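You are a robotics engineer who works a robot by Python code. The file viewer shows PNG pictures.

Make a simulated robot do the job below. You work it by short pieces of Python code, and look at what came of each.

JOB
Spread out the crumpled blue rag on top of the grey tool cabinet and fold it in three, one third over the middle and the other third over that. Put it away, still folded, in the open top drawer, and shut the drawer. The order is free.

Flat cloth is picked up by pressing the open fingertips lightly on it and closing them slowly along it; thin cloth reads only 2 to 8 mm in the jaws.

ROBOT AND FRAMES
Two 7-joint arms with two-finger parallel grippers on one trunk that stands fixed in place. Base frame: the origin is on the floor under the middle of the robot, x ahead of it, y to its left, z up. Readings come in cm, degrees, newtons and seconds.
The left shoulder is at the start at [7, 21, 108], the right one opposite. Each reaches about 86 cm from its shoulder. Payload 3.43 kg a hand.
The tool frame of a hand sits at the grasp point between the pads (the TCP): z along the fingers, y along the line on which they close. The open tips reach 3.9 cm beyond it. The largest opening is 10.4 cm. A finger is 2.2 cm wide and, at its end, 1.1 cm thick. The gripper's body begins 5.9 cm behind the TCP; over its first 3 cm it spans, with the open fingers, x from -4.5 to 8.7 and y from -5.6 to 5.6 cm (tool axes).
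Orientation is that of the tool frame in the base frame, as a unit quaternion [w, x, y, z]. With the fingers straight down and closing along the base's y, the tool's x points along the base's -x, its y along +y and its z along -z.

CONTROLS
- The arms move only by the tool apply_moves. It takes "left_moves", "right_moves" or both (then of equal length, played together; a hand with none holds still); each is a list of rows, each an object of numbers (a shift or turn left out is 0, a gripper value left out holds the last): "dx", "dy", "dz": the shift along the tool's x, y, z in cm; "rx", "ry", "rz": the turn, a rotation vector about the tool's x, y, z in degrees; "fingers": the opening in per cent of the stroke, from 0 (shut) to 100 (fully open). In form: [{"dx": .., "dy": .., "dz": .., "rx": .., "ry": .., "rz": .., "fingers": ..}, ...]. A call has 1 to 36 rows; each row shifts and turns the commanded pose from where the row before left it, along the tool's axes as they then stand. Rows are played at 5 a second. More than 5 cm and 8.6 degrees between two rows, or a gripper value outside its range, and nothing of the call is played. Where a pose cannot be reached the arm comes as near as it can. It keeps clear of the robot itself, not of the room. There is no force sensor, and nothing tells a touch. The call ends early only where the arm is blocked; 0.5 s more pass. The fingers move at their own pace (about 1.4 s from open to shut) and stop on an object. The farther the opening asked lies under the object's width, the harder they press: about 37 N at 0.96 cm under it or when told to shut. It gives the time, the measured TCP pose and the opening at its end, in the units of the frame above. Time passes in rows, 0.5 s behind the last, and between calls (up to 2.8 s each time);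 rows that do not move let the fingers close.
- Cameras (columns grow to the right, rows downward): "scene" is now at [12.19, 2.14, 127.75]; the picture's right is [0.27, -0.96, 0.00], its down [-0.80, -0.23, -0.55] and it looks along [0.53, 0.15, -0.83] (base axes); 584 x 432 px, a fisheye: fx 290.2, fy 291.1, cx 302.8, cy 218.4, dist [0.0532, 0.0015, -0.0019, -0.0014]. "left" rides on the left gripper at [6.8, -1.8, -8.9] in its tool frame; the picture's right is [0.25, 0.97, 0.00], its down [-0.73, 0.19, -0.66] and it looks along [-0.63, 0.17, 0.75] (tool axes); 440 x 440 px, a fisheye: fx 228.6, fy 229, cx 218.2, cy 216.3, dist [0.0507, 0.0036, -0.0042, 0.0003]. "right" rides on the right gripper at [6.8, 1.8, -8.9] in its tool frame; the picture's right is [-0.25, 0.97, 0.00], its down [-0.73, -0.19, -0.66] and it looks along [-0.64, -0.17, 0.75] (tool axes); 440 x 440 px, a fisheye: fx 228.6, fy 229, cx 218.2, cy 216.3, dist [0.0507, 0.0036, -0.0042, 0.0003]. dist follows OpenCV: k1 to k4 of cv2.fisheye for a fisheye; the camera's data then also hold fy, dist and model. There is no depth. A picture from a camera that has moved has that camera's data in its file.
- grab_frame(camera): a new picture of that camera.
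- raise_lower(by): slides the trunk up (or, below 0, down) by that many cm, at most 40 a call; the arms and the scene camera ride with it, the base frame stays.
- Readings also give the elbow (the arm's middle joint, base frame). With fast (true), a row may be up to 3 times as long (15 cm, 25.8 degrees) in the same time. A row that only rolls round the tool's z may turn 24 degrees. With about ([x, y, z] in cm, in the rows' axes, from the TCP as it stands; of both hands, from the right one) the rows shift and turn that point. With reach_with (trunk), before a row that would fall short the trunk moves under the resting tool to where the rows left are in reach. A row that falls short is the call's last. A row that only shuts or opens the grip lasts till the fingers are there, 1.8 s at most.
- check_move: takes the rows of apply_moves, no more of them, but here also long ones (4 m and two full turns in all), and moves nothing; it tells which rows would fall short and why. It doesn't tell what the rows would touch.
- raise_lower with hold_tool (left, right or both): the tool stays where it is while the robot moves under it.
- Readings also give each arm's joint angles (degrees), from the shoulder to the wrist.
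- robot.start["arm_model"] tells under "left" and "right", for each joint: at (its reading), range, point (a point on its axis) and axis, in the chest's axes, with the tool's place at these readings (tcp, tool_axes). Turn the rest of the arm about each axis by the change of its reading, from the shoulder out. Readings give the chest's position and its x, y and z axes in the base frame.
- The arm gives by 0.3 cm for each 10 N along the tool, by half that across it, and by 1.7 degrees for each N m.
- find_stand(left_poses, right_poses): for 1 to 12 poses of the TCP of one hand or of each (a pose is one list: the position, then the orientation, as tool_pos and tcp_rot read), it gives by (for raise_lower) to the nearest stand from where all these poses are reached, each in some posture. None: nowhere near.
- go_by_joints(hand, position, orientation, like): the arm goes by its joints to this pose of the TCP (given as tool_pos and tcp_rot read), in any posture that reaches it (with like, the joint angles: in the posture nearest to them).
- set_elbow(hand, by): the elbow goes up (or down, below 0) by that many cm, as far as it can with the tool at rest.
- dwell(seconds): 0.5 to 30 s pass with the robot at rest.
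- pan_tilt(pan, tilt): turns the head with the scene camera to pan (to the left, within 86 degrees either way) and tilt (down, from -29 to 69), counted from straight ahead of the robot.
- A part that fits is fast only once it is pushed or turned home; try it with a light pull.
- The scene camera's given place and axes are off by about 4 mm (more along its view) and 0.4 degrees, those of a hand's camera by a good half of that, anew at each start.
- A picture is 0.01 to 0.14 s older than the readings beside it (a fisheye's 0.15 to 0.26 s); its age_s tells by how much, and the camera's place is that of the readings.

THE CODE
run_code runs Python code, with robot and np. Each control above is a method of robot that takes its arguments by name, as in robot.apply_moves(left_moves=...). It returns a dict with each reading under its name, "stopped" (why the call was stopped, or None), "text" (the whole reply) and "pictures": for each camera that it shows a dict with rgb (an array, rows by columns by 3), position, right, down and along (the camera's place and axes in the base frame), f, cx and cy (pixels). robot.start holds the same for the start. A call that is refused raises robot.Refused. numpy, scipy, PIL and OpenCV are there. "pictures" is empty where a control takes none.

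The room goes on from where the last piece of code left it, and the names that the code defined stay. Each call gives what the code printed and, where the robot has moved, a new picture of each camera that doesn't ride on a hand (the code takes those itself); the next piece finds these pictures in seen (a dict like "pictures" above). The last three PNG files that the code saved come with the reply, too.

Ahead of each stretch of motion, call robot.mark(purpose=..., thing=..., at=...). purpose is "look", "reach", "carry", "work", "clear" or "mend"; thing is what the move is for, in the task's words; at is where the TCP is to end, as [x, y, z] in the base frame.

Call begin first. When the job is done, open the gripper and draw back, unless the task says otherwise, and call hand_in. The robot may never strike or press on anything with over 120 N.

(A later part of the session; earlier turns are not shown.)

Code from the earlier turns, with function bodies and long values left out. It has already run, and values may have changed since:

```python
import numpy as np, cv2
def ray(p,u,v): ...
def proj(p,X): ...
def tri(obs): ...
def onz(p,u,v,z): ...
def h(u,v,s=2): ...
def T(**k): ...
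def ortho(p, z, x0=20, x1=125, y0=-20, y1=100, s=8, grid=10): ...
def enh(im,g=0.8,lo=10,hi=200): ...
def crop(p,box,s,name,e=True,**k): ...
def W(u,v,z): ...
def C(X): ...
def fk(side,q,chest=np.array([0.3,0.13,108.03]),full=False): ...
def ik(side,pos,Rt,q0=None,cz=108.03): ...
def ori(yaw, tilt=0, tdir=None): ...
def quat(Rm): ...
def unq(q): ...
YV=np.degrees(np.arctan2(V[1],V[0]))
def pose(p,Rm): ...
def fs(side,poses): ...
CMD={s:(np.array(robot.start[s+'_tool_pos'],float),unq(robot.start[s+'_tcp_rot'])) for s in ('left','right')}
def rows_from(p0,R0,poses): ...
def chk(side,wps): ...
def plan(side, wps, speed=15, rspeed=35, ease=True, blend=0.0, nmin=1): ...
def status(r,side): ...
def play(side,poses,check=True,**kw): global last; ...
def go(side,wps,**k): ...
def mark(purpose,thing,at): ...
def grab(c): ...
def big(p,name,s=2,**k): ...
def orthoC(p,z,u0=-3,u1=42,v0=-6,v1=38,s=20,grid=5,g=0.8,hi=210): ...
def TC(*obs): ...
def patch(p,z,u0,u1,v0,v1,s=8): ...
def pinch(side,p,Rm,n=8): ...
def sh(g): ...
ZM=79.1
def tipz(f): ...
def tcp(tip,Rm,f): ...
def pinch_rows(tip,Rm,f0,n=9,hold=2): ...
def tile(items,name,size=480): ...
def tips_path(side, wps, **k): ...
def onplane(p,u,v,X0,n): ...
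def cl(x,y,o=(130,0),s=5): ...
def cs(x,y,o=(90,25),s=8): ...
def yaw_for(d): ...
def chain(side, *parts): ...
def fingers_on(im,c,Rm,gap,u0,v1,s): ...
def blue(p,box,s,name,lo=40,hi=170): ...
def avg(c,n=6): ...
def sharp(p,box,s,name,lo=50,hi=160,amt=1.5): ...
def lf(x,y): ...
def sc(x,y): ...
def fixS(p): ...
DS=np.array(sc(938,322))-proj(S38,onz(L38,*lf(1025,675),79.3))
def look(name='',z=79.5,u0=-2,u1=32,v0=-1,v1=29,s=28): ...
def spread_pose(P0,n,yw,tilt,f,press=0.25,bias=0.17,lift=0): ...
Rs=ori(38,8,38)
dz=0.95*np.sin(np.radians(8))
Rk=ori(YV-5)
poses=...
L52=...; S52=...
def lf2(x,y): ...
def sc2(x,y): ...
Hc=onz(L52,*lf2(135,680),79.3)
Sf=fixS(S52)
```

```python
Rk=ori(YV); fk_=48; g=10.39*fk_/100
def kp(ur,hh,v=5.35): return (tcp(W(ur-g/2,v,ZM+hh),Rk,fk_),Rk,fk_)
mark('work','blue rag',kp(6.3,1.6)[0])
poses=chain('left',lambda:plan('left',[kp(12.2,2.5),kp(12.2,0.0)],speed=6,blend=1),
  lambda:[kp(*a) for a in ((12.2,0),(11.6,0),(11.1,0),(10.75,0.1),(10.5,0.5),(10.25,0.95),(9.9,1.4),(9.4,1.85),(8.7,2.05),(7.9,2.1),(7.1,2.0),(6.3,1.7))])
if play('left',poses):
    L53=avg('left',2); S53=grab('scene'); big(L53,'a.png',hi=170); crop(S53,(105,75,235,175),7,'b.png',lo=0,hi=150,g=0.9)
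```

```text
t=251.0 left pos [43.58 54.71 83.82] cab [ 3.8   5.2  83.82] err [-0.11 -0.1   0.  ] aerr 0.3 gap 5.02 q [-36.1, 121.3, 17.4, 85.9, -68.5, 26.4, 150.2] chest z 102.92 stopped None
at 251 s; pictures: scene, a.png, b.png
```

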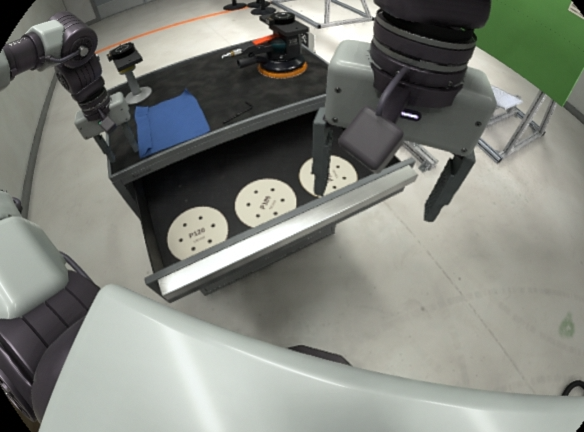

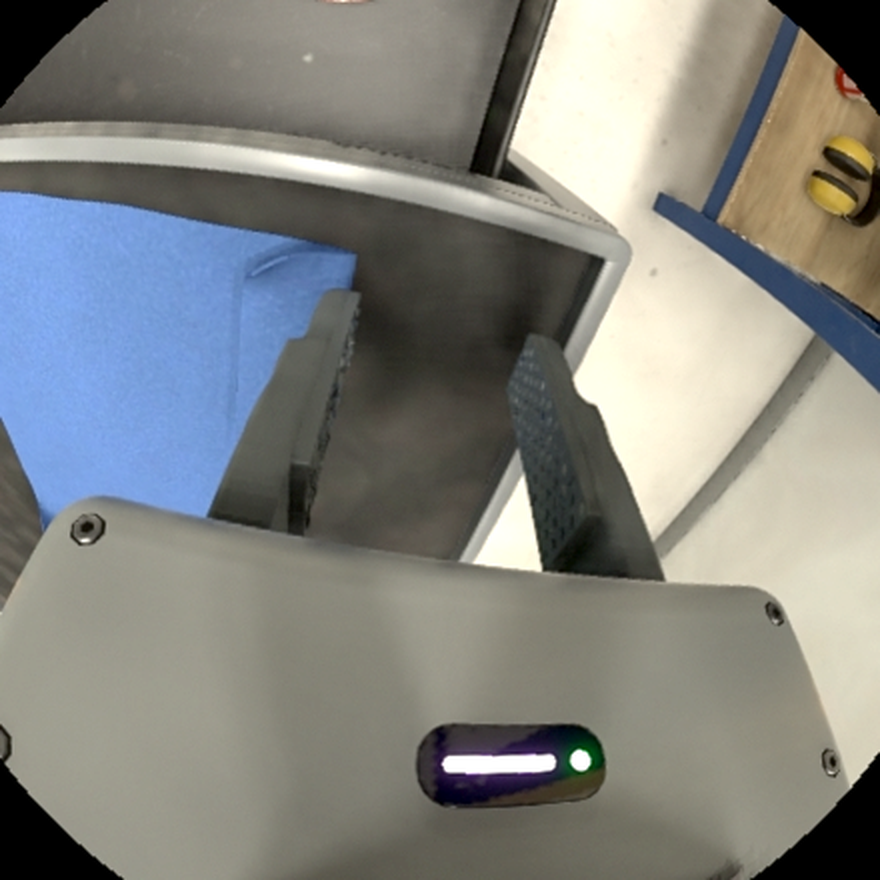

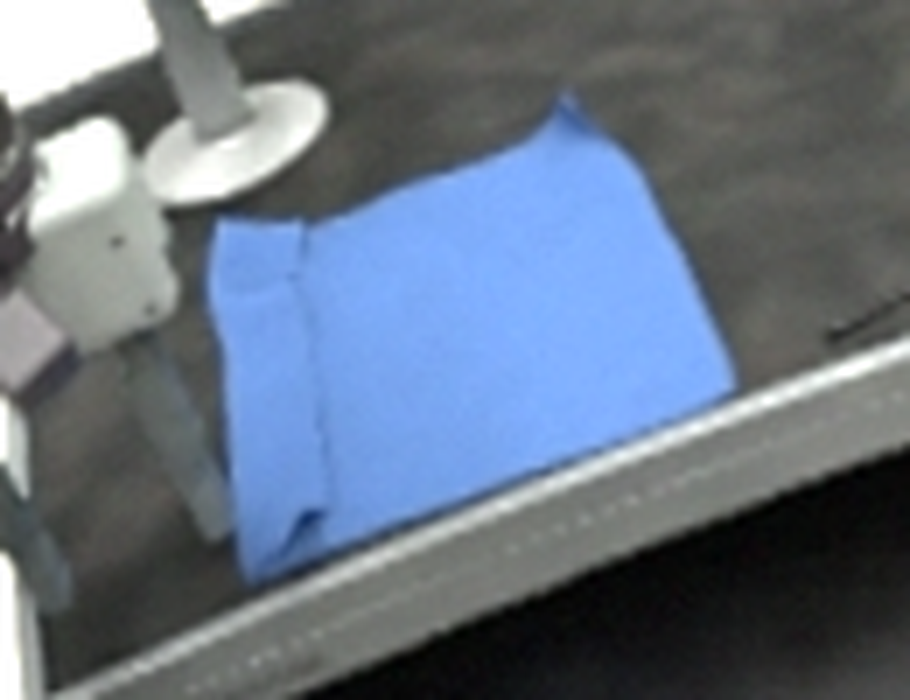

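```python
sharp(L53,(105,105,195,175),11,'a_flip.png',lo=60,hi=190,amt=1.0)
orthoC(L53,79.4,u0=4,u1=16,v0=0,v1=11,s=80,hi=170,g=1,grid=1).save('b.png')
print(C(L53['position']))
```

```text
[ 5.71916036 -1.52538678 92.89      ]
at 251 s; pictures: a_flip.png, b.png
```

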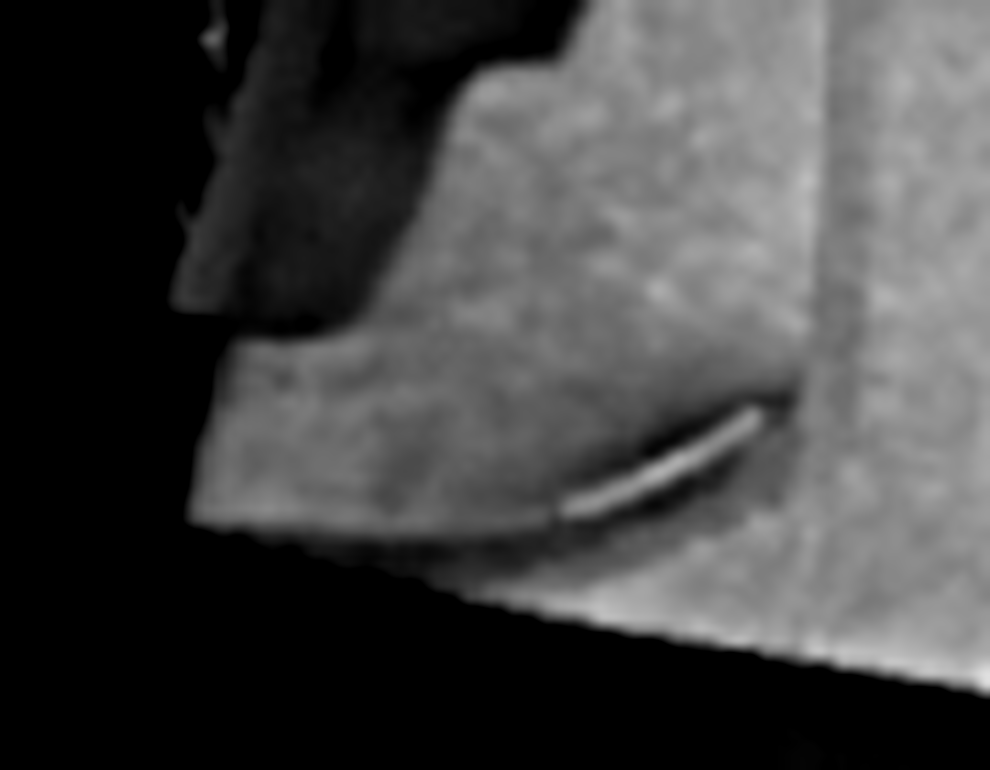

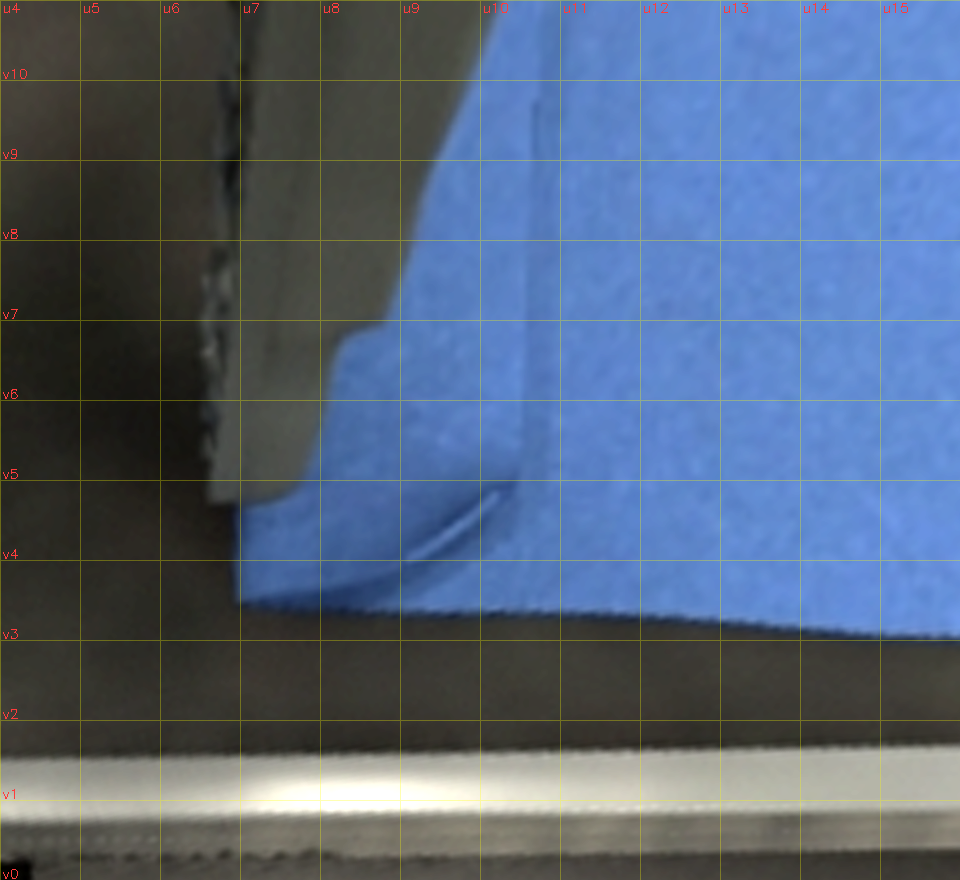

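```python
Rg=ori(-6)
mark('mend','blue rag',tcp(W(9.7,4.4,ZM+0.1),Rg,0))
play('left',tips_path('left',[(W(5,5.5,ZM+4),ori(35),44),(W(9.5,4.7,ZM+3),Rg,26)],speed=9,rspeed=38,blend=1.5))
L54=avg('left',2); big(L54,'a.png',hi=170); fingers_on(orthoC(L54,79.9,u0=4,u1=16,v0=0,v1=11,s=80,hi=170,g=1,grid=1),(9.5,4.7),Rg,2.7,4,11,80).save('c.png')
```

```text
t=253.2 left pos [47.3  50.21 84.99] cab [ 9.62  4.73 84.99] err [ 0.1  -0.07  0.24] aerr 0.4 gap 2.78 q [-38.8, 130.7, 15.1, 87.8, -59.6, 31.7, 110.1] chest z 102.92 stopped None
at 253 s; pictures: scene, a.png, c.png
```

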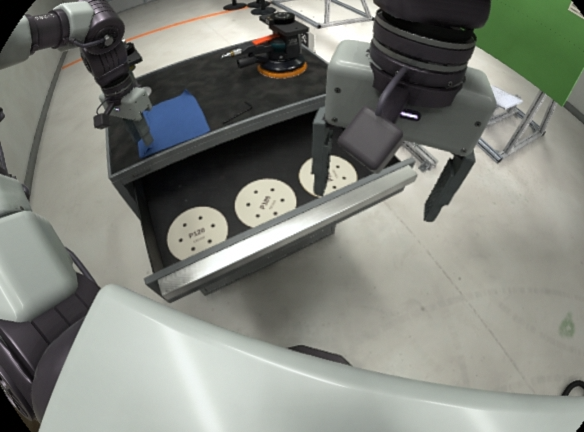

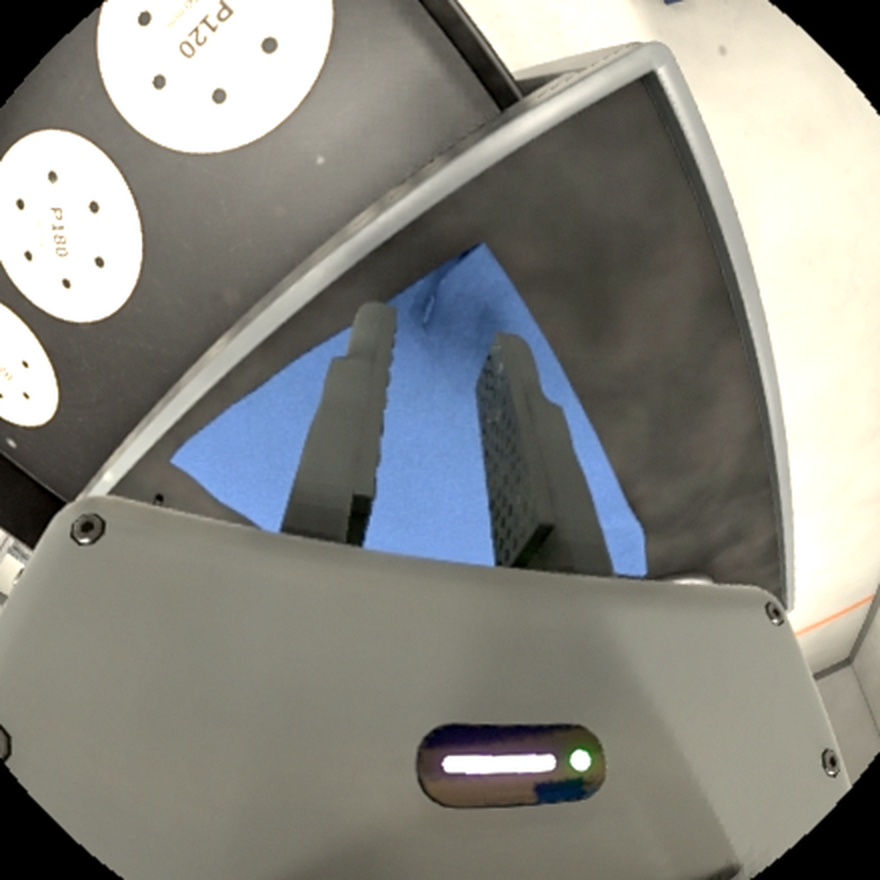

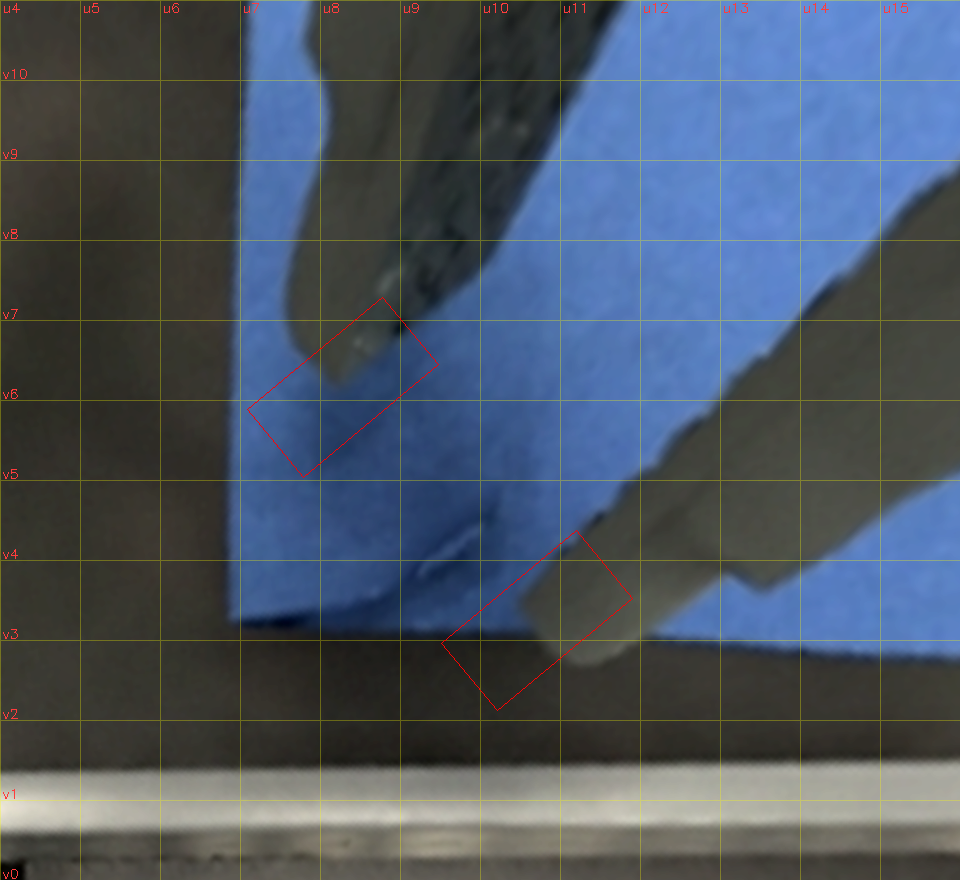

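```python
poses=tips_path('left',[(W(9.5,4.6,ZM+0.1),Rg,26)],speed=4)+[(tcp(W(9.5+0.15*k/4,4.6-0.2*k/4,ZM+0.1),Rg,26*(1-k/4)),Rg,26*(1-k/4)) for k in (1,2,3,4,4)]
play('left',poses)
L55=avg('left',2); big(L55,'a.png',hi=170)
```

```text
t=255.4 left pos [47.13 49.72 81.5 ] cab [ 9.85  4.26 81.5 ] err [ 0.04 -0.24  0.09] aerr 0.2 gap 0.21 q [-42.8, 129.0, 16.3, 89.3, -56.5, 27.9, 112.4] chest z 102.92 stopped None
at 255 s; pictures: scene, a.png
```

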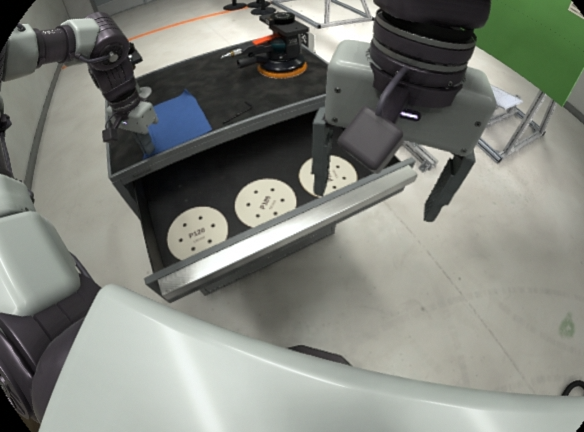

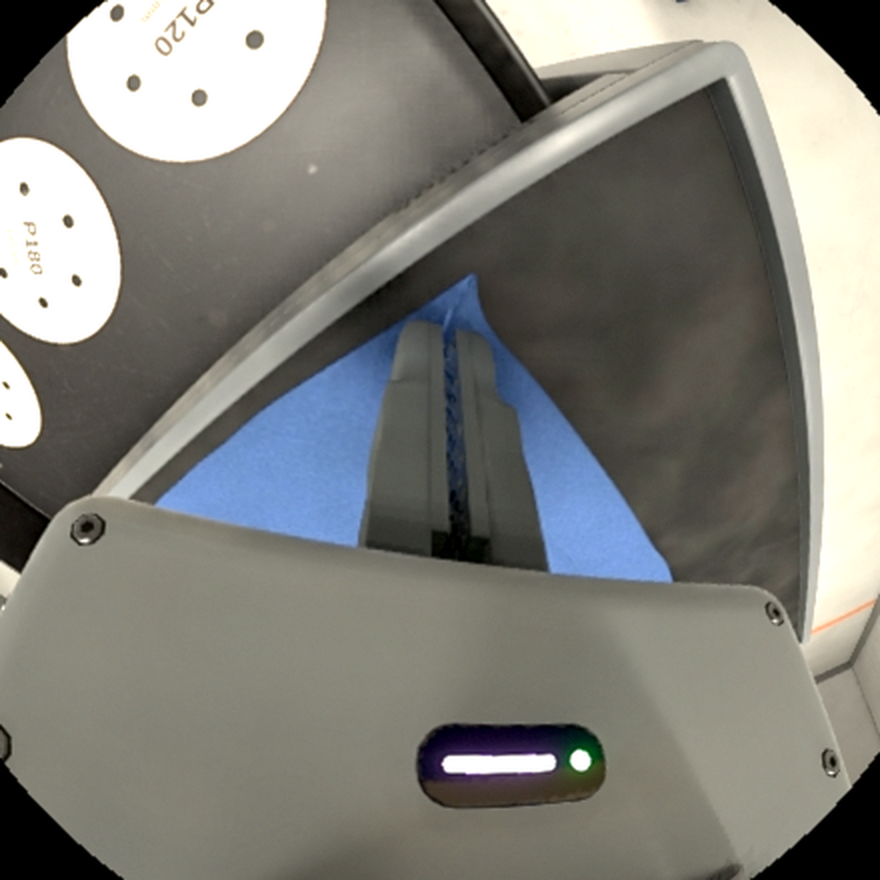

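```python
wp=[(W(9.1,4.4,ZM+1.9),Rg,0),(W(7.2,4.3,ZM+3.0),Rg,0),(W(5.3,4.2,ZM+2.3),Rg,0),(W(4.4,4.1,ZM+1.3),Rg,0)]
mark('work','blue rag',tcp(*wp[-1]))
play('left',tips_path('left',wp,speed=5,blend=0.6))
L56=avg('left',2); S56=avg('scene',2); big(L56,'a.png',hi=170); crop(S56,(105,75,235,175),7,'b.png',lo=0,hi=150,g=0.9)
```

```text
t=258.1 left pos [42.93 53.44 82.58] cab [ 4.26  3.85 82.58] err [-0.28 -0.07 -0.03] aerr 0.2 gap 0.21 q [-33.9, 123.7, 9.8, 91.3, -60.2, 26.9, 105.9] chest z 102.92 stopped None
at 258 s; pictures: scene, a.png, b.png
```

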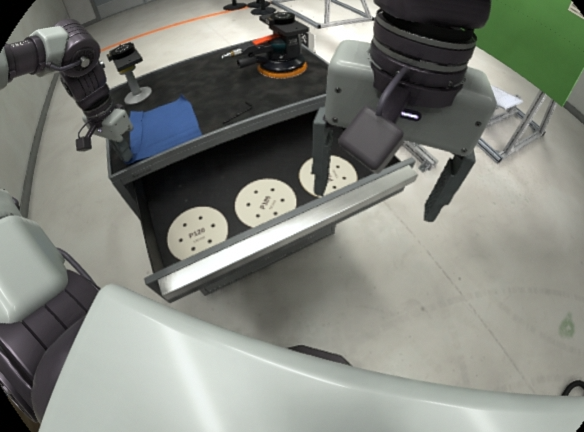

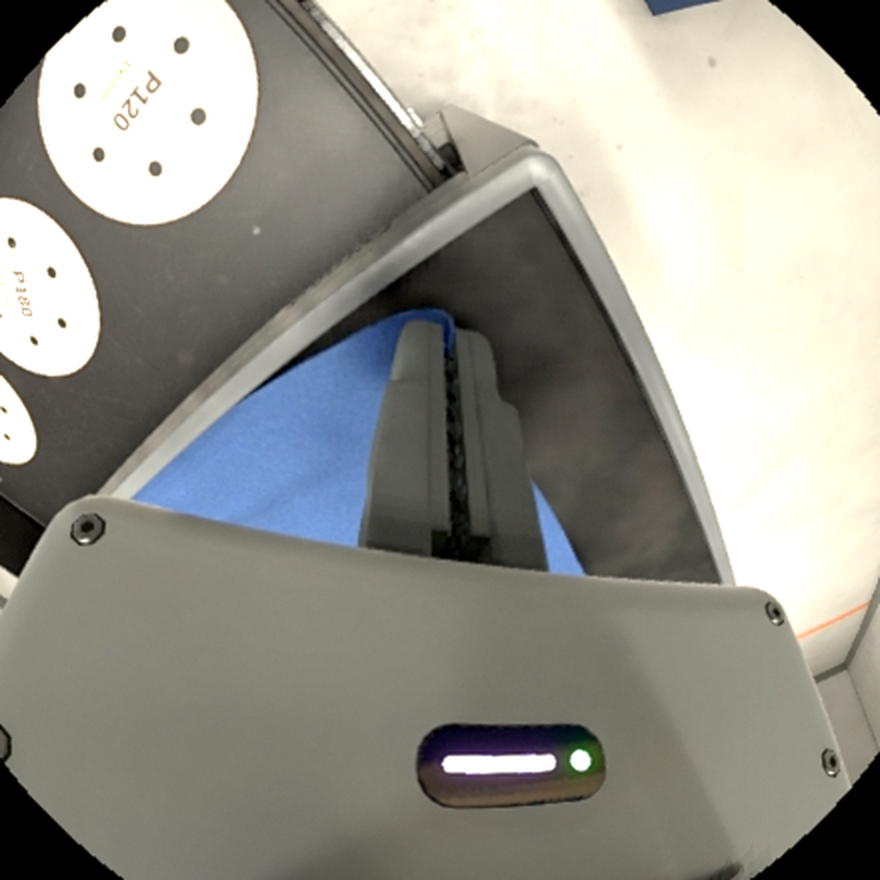

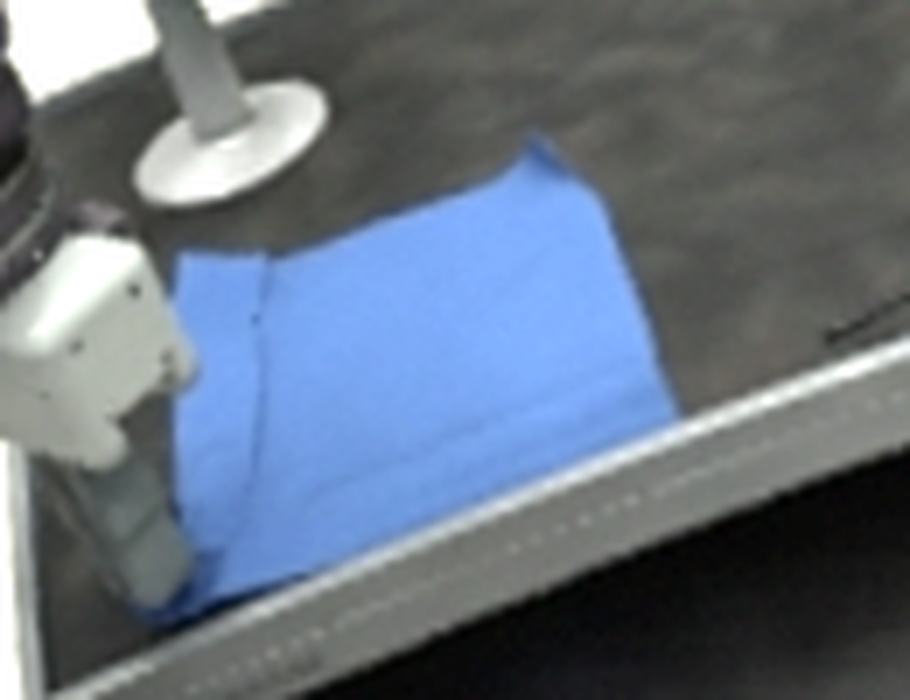

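```python
wp=[(W(4.8,5.5,ZM+5),Rg,0),(W(5,9,ZM+11),Rg,0)]
mark('mend','blue rag',tcp(*wp[-1]))
play('left',tips_path('left',wp,speed=7,blend=1.5))
L57=avg('left',2); S57=avg('scene',2); big(L57,'a.png',hi=170); crop(S57,(95,65,225,175),7,'b.png',lo=0,hi=150,g=0.9)
```

```text
t=260.4 left pos [47.06 56.29 92.28] cab [ 5.1   8.8  92.28] err [-0.07 -0.21 -0.03] aerr 0.3 gap 0.21 q [-35.6, 135.9, 6.7, 70.9, -64.9, 46.1, 93.8] chest z 102.92 stopped None
at 260 s; pictures: scene, a.png, b.png
```

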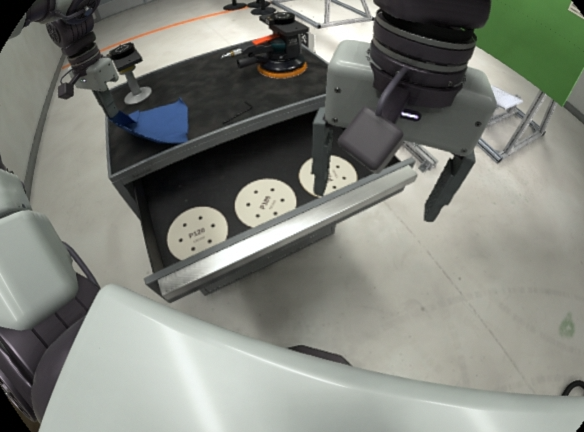

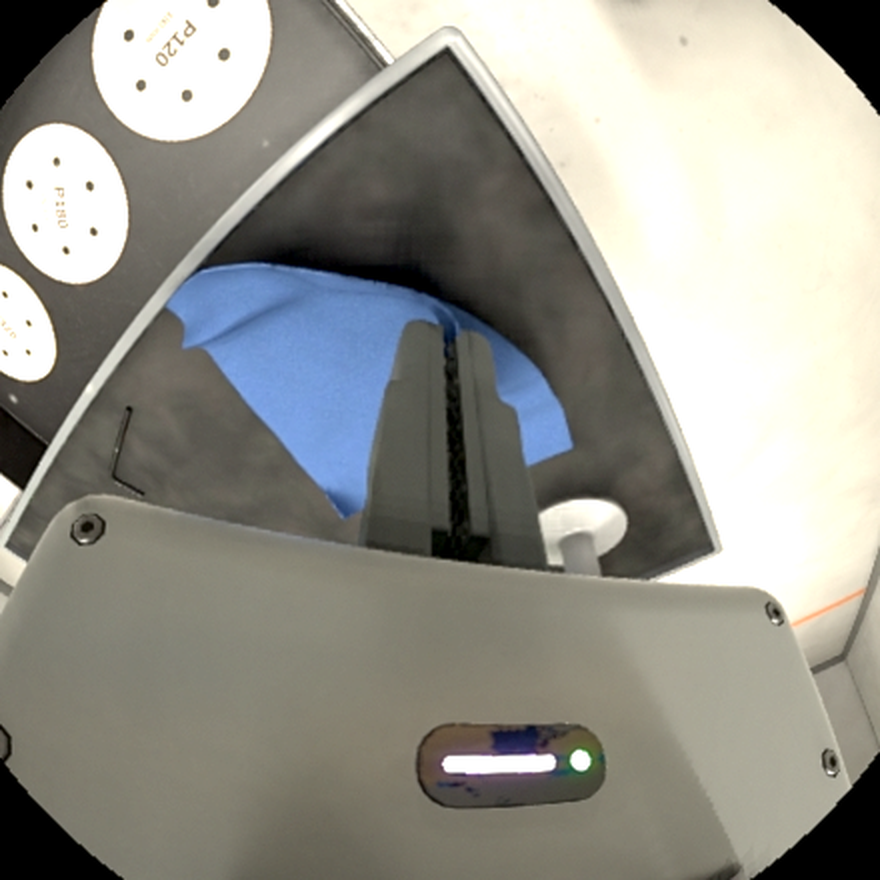

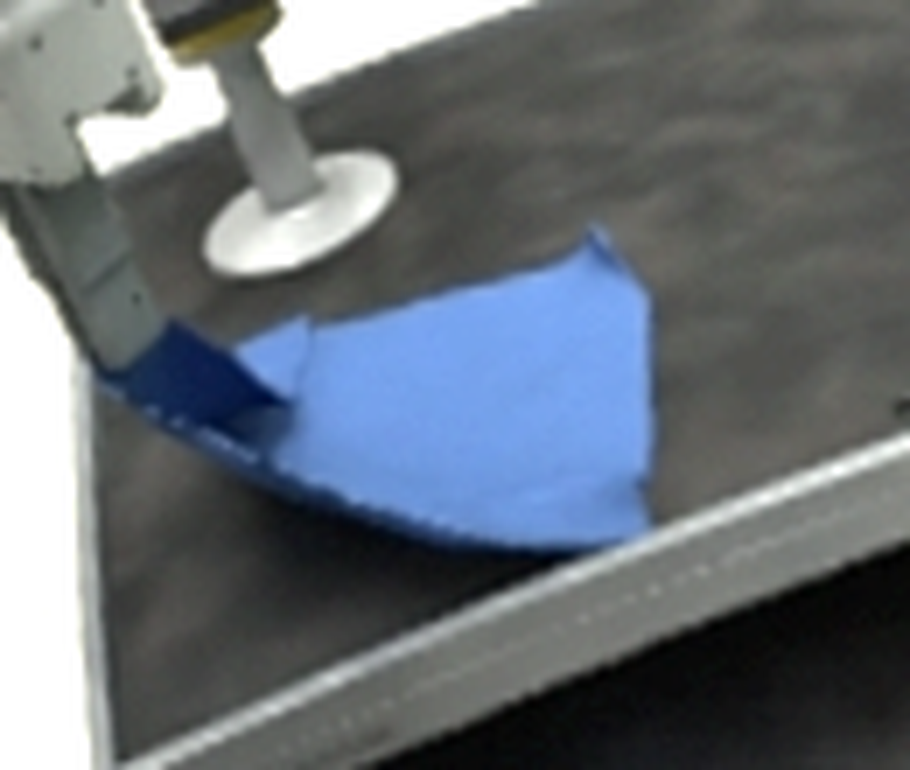

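```python
wp=[(W(5,14,ZM+17),Rg,0)]
play('left',tips_path('left',wp,speed=7))
L58=avg('left',2); S58=avg('scene',3); big(L58,'a.png',hi=170); crop(S58,(95,55,215,165),8,'b.png',lo=0,hi=150,g=0.8)
```

```text
t=263.0 left pos [50.48 59.9  98.15] cab [ 4.9  13.77 98.15] err [-0.23 -0.09 -0.16] aerr 0.7 gap 0.21 q [-46.3, 146.4, -8.7, 45.6, -57.9, 72.1, 86.0] chest z 103.09 stopped None
at 263 s; pictures: scene, a.png, b.png
```

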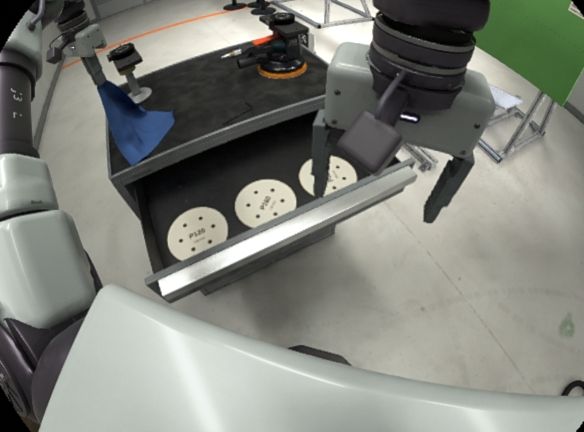

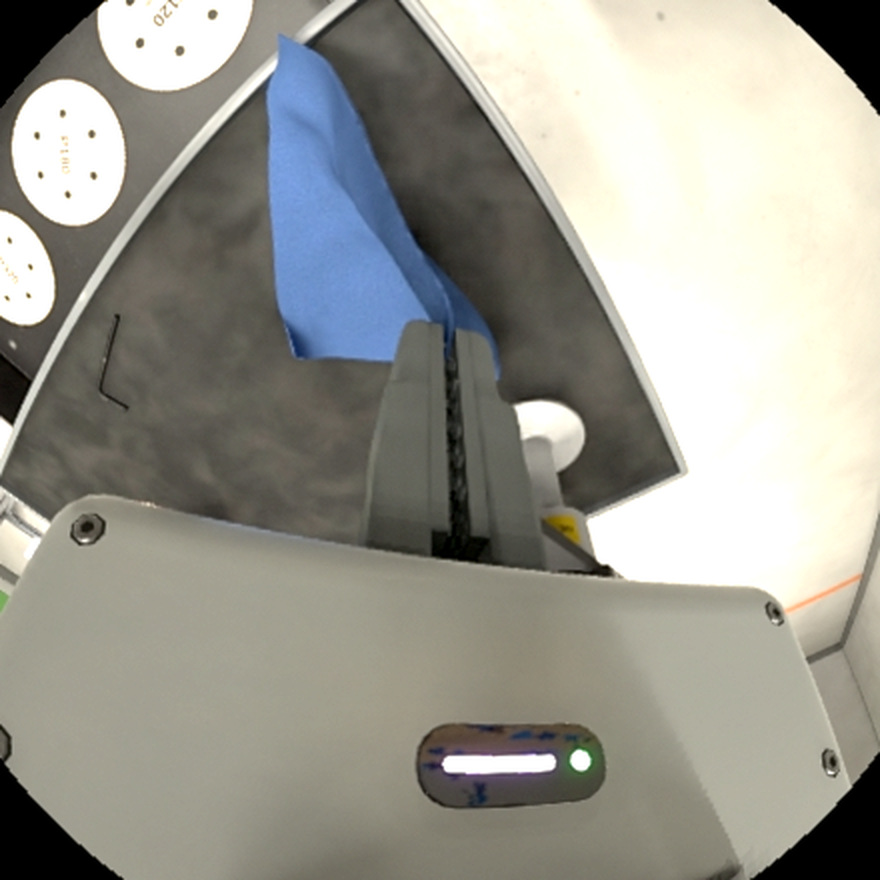

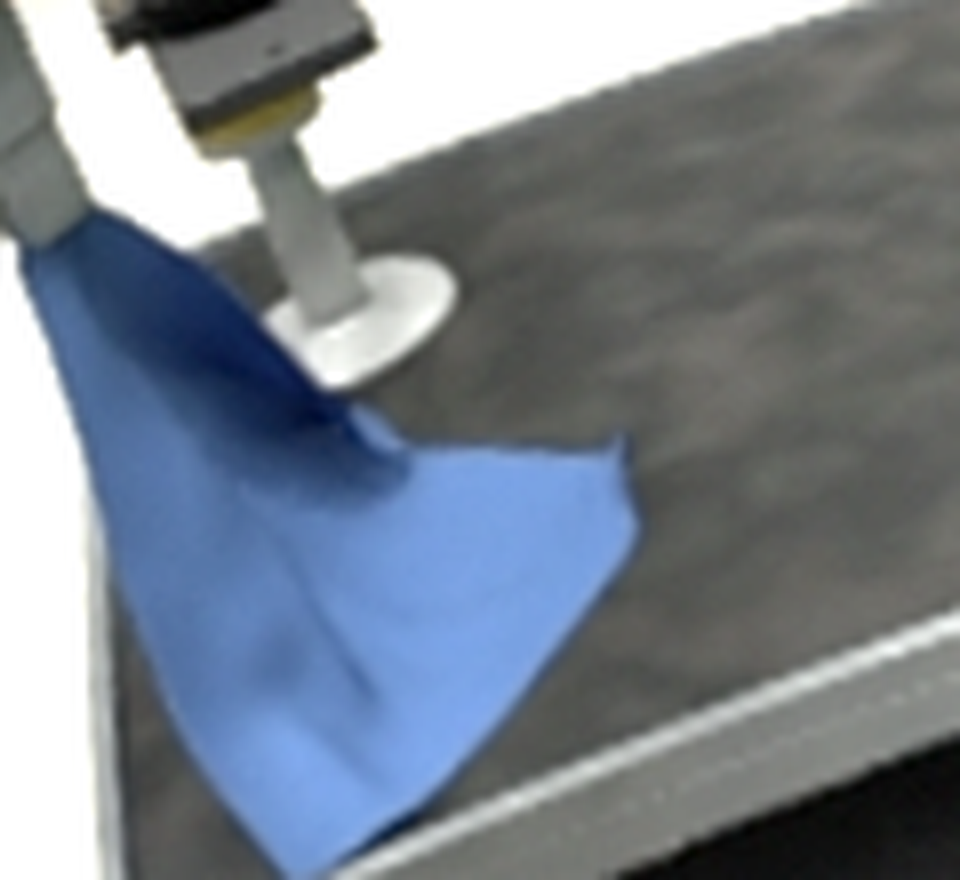

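```python
Sf=fixS(S58)
def sc3(x,y): return (95+x/8-.5,55+y/8-.5)
print('K2',TC((L58,*h(296,357)),(Sf,*sc3(622,435))),'K2 base',C(onz(L58,*h(281,318),79.3)).round(1))
print('K3',TC((L58,*h(279,34)),(Sf,*sc3(298,882))))
print('V',C(onz(Sf,*sc3(402,458),79.4)).round(1),'K1 tip',C(onz(Sf,*sc3(355,403),80.5)).round(1), C(onz(L58,*h(499,378),80)).round(1))
orthoC(L58,79.4,u0=-8,u1=28,v0=-3,v1=28,s=26,hi=170,g=1).save('a.png')
sharp(S58,(122,92,162,122),22,'b.png',lo=10,hi=170,amt=0.7)
```

```text
K2 (array([18.01, 15.51, 81.15]), [0.0, 0.0]) K2 base [17.8 13.1 79.3]
K3 (array([ 5.21,  0.47, 80.92]), [0.04, 0.04])
V [10.3 22.6 79.4] K1 tip [ 9.2 25.7 80.5] [ 8.1 25.8 80. ]
at 263 s; pictures: a.png, b.png
```

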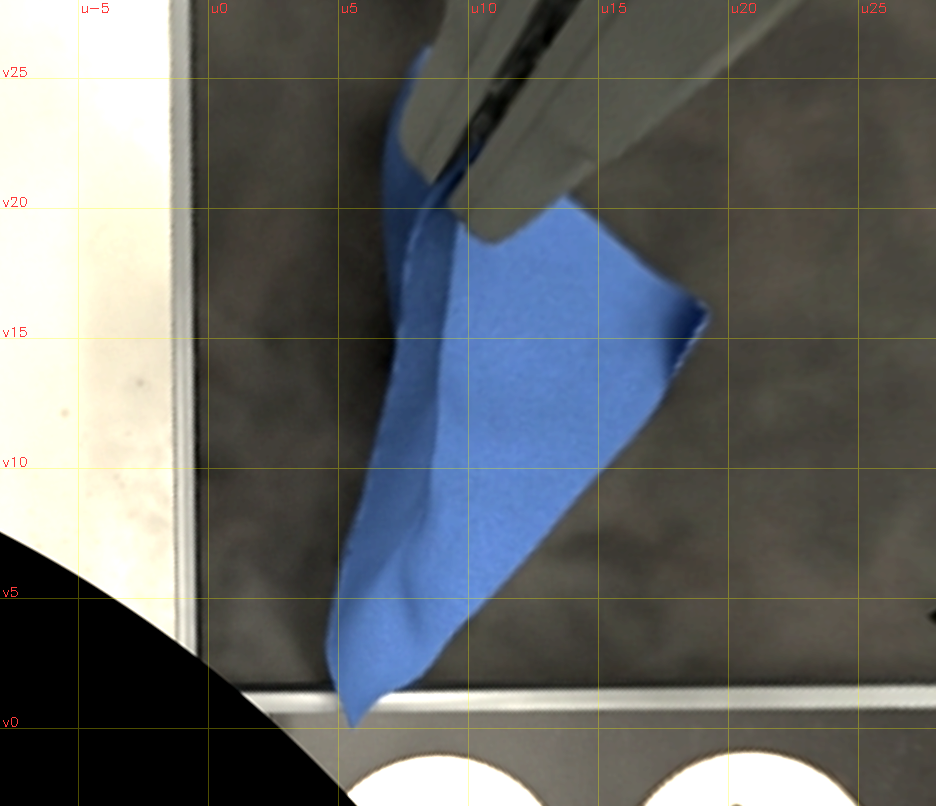

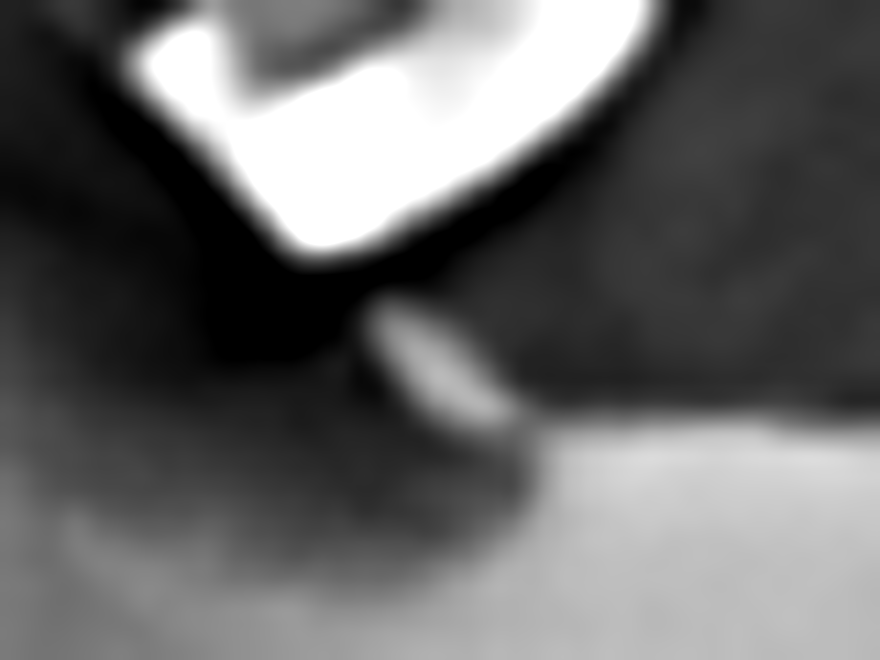

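```python
wp=[(W(4,14,ZM+12.5),Rg,0),(W(5.5,14,ZM+7.5),Rg,0),(W(9.3,14,ZM+2.6),Rg,0)]
mark('mend','blue rag',tcp(*wp[-1]))
play('left',tips_path('left',wp,speed=8,blend=1.5))
L59=avg('left',2); S59=avg('scene',2); big(L59,'a.png',hi=170); crop(S59,(95,65,225,175),7,'b.png',lo=0,hi=150,g=0.9)
```

```text
t=266.3 left pos [53.53 56.7  83.96] cab [ 9.32 13.72 83.96] err [-0.19 -0.21  0.05] aerr 0.6 gap 0.21 q [-56.4, 138.1, 13.3, 56.8, -54.1, 47.8, 98.3] chest z 103.08 stopped None
at 266 s; pictures: scene, a.png, b.png
```

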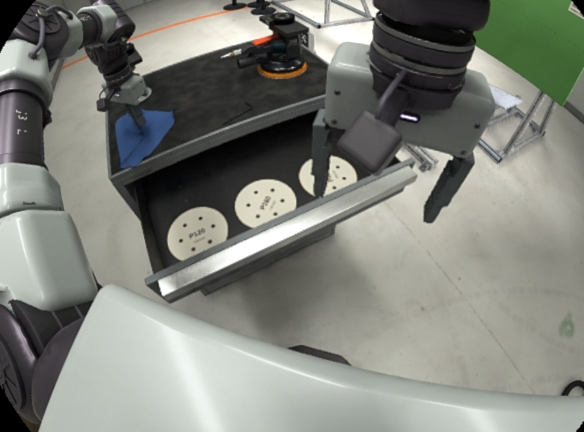

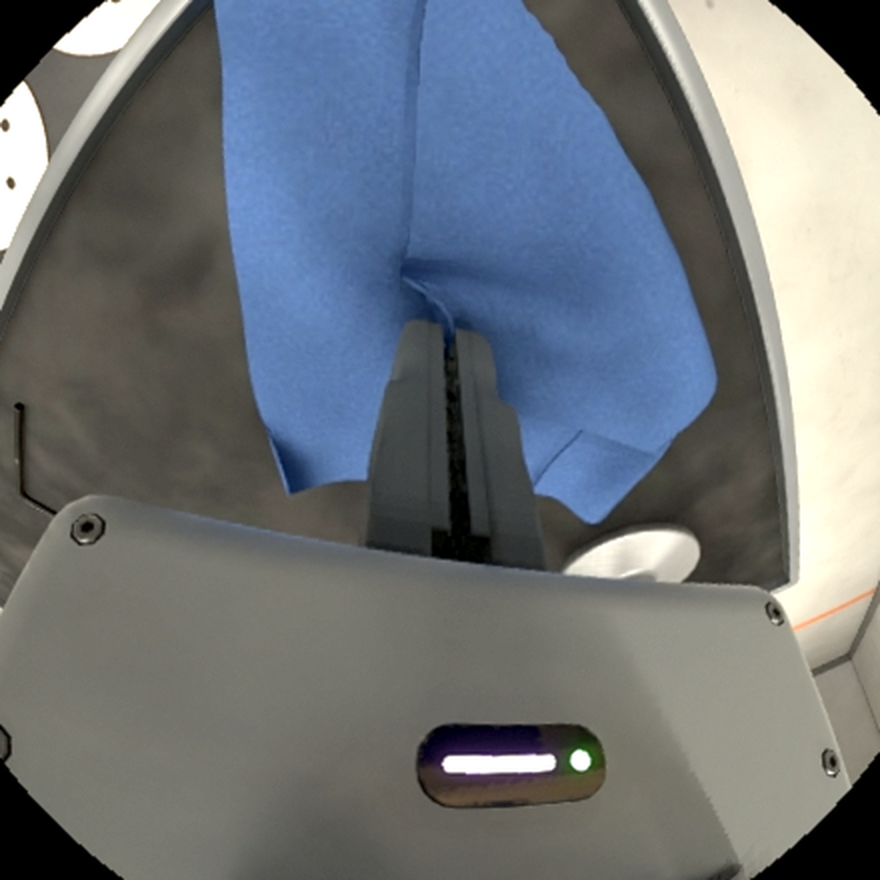

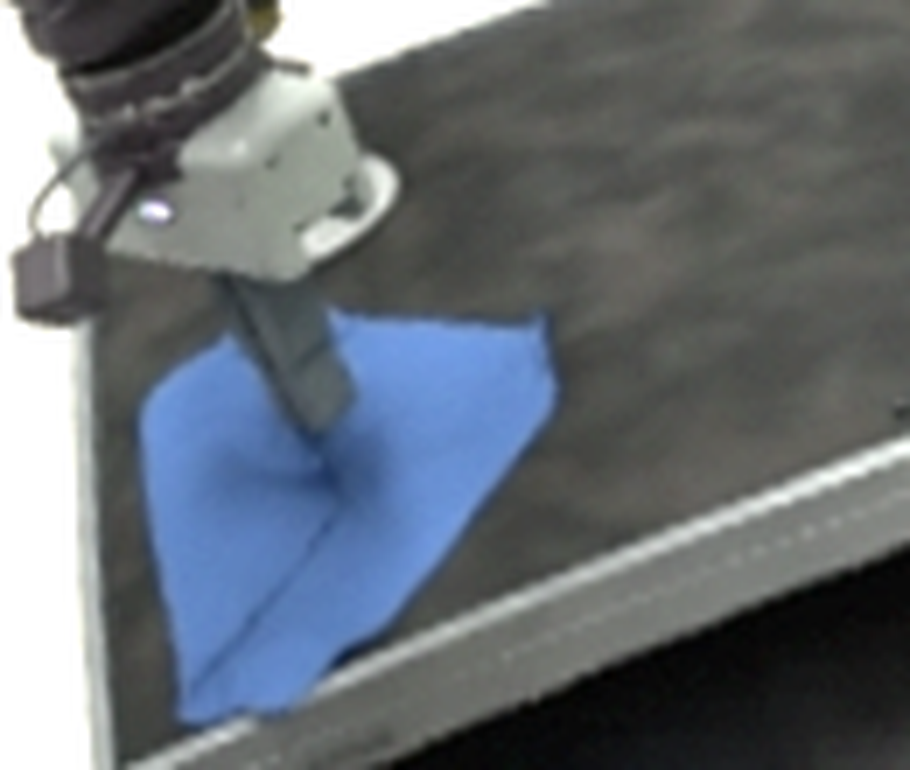

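```python
mark('mend','blue rag',W(10.6,8.6,89))
Ra=ori(-82.6)
poses=chain('left',lambda:[(tcp(W(9.3,14,ZM+2.6+0.3*(i+1)),Rg,f),Rg,f) for i,f in enumerate((12,24))],
  lambda:tips_path('left',[(W(9.8,12.5,ZM+7.5),ori(-22),40),(W(10.6,8.6,ZM+6),Ra,66)],speed=10,rspeed=38,blend=1.5))
if play('left',poses):
    L60=avg('left',3); S60=avg('scene',2); big(L60,'a.png',hi=170); crop(S60,(95,65,225,175),7,'b.png',lo=0,hi=150,g=0.9)
    fingers_on(orthoC(L60,79.4,u0=-2,u1=24,v0=-2,v1=27,s=32,hi=170,g=1,grid=2),(10.6,8.6),Ra,6.85,-2,27,32).save('c.png')
```

```text
t=269.5 left pos [50.74 52.05 88.66] cab [10.7   8.47 88.66] err [-0.02 -0.16  0.24] aerr 0.6 gap 6.83 q [-39.7, 140.8, 3.5, 77.4, -47.5, 45.5, 34.4] chest z 103.05 stopped None
at 270 s; pictures: scene, a.png, b.png, c.png
```

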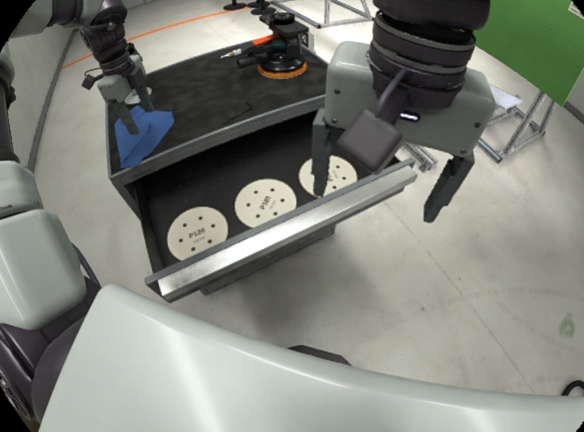

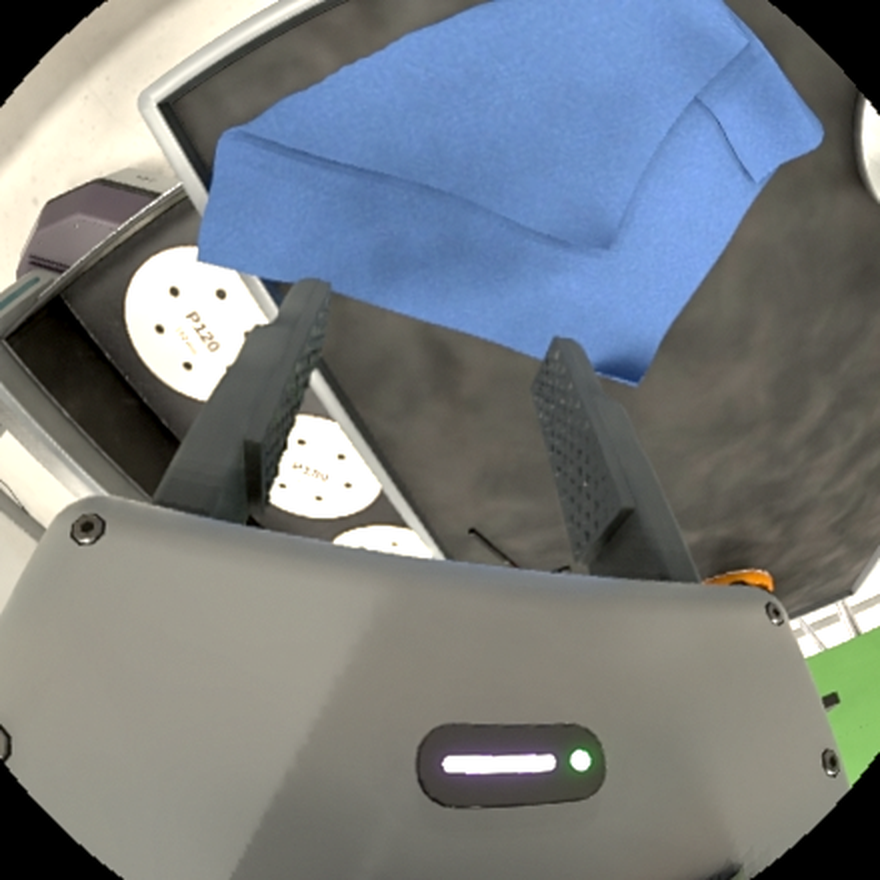

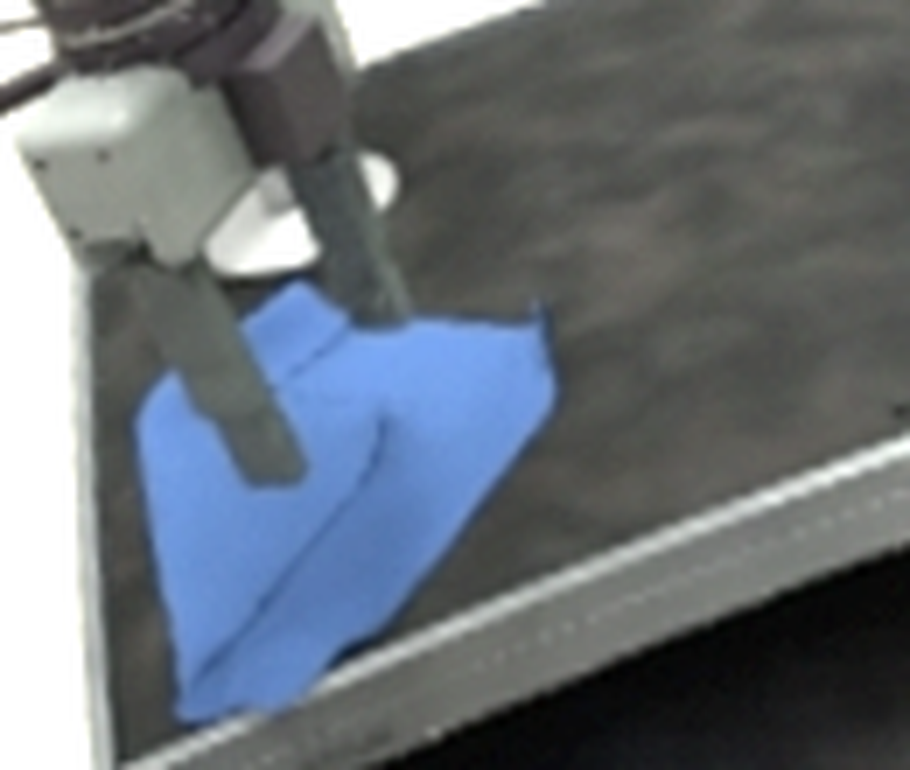

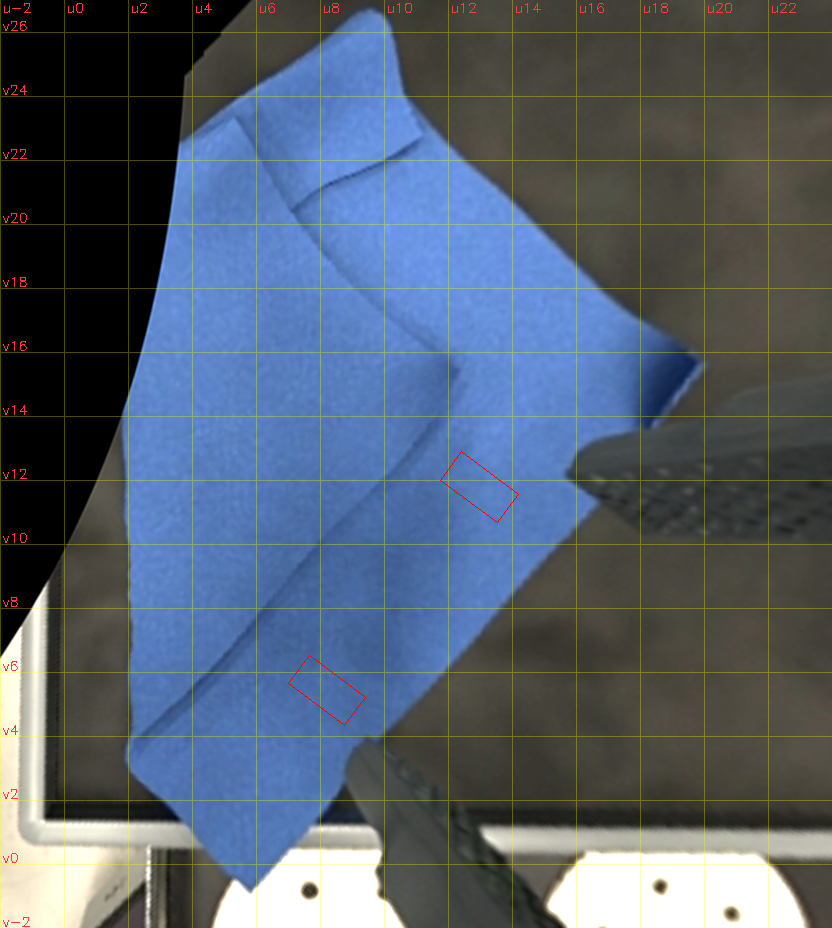

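```python
def sp(u,v,phi,dz=-0.22): return (W(u,v,ZM+dz),ori(-82.6+43.8-phi),66)
wp=[sp(14,9.6,36),sp(18.3,11.6,20),sp(22.4,13.3,0)]
print(chk('left',[(tcp(*w),w[1]) for w in [sp(10.6,8.6,43.8)]+wp]))
mark('mend','blue rag',tcp(*wp[-1]))
poses=chain('left',lambda:tips_path('left',[sp(10.6,8.6,43.8)],speed=6),lambda:tips_path('left',wp,speed=5,rspeed=18,blend=1))
if play('left',poses):
    L61=avg('left',2); S61=avg('scene',2); big(L61,'a.png',hi=170); crop(S61,(105,65,235,175),7,'b.png',lo=0,hi=150,g=0.9)
    orthoC(L61,79.4,u0=0,u1=30,v0=-1,v1=28,s=32,hi=170,g=1,grid=2).save('c.png')
```

```text
left hand would fall short: row 4 (row 4: joint 1, 2 at its end (1 is at the shoulder); short by 2.7 cm and 12.0 degrees; another posture of the arm reaches the last pose; with reach_with the robot looks for a place from which the rows are in reach)
NOT PLAYED: left hand would fall short: row 20, 21, 22, 23 (row 20: joint 1, 2 at its end (1 is at the shoulder); short by 0.4 cm and 1.0 degrees; another posture of the arm reaches the last pose; with reach_with the robot looks for a place from which the rows are in reach)
at 270 s; pictures: scene
```

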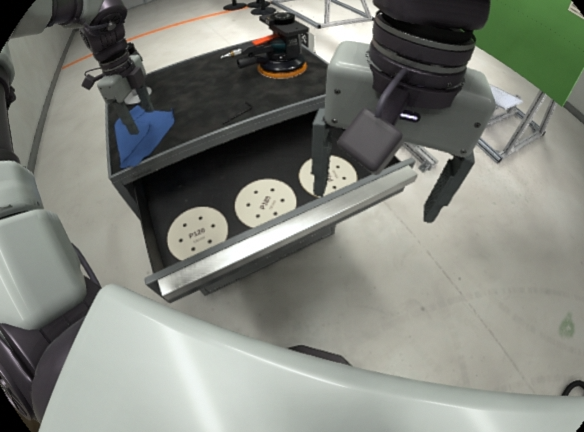

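```python
def sp(u,v,phi,tilt=0,dz=-0.22,f=50):
    yw=-82.6+43.8-phi
    return (W(u,v,ZM+dz+0.95*np.sin(np.radians(tilt))),ori(yw,tilt,yw),f)
for end in ((22.3,12.2,0,0),(21.5,12.2,0,0),(22.3,12.2,0,10),(22.3,12.2,0,18),(21.5,12.2,0,12)):
    wp=[sp(9.9,7.6,43.8),sp(13.5,8.6,36,end[3]*.3),sp(17.8,10.4,20,end[3]*.65),sp(*end)]
    ps=tips_path('left',wp,speed=6,rspeed=18,blend=1)
    print(end,len(ps),robot.check_move(left_moves=rows_from(*CMD['left'],ps))['text'][:150])
```

```text
(22.3, 12.2, 0, 0) 21 left hand would fall short: row 19, 20 (row 19: joint 1, 2 at its end (1 is at the shoulder); short by 0.8 cm and 3.0 degrees; another posture of the 
(21.5, 12.2, 0, 0) 21 left hand would fall short: row 20 (row 20: joint 1, 2 at its end (1 is at the shoulder); short by 0.8 cm and 3.0 degrees; another posture of the arm 
(22.3, 12.2, 0, 10) 21 every row is in reach
(22.3, 12.2, 0, 18) 22 every row is in reach
(21.5, 12.2, 0, 12) 21 every row is in reach
at 270 s; pictures: scene
```

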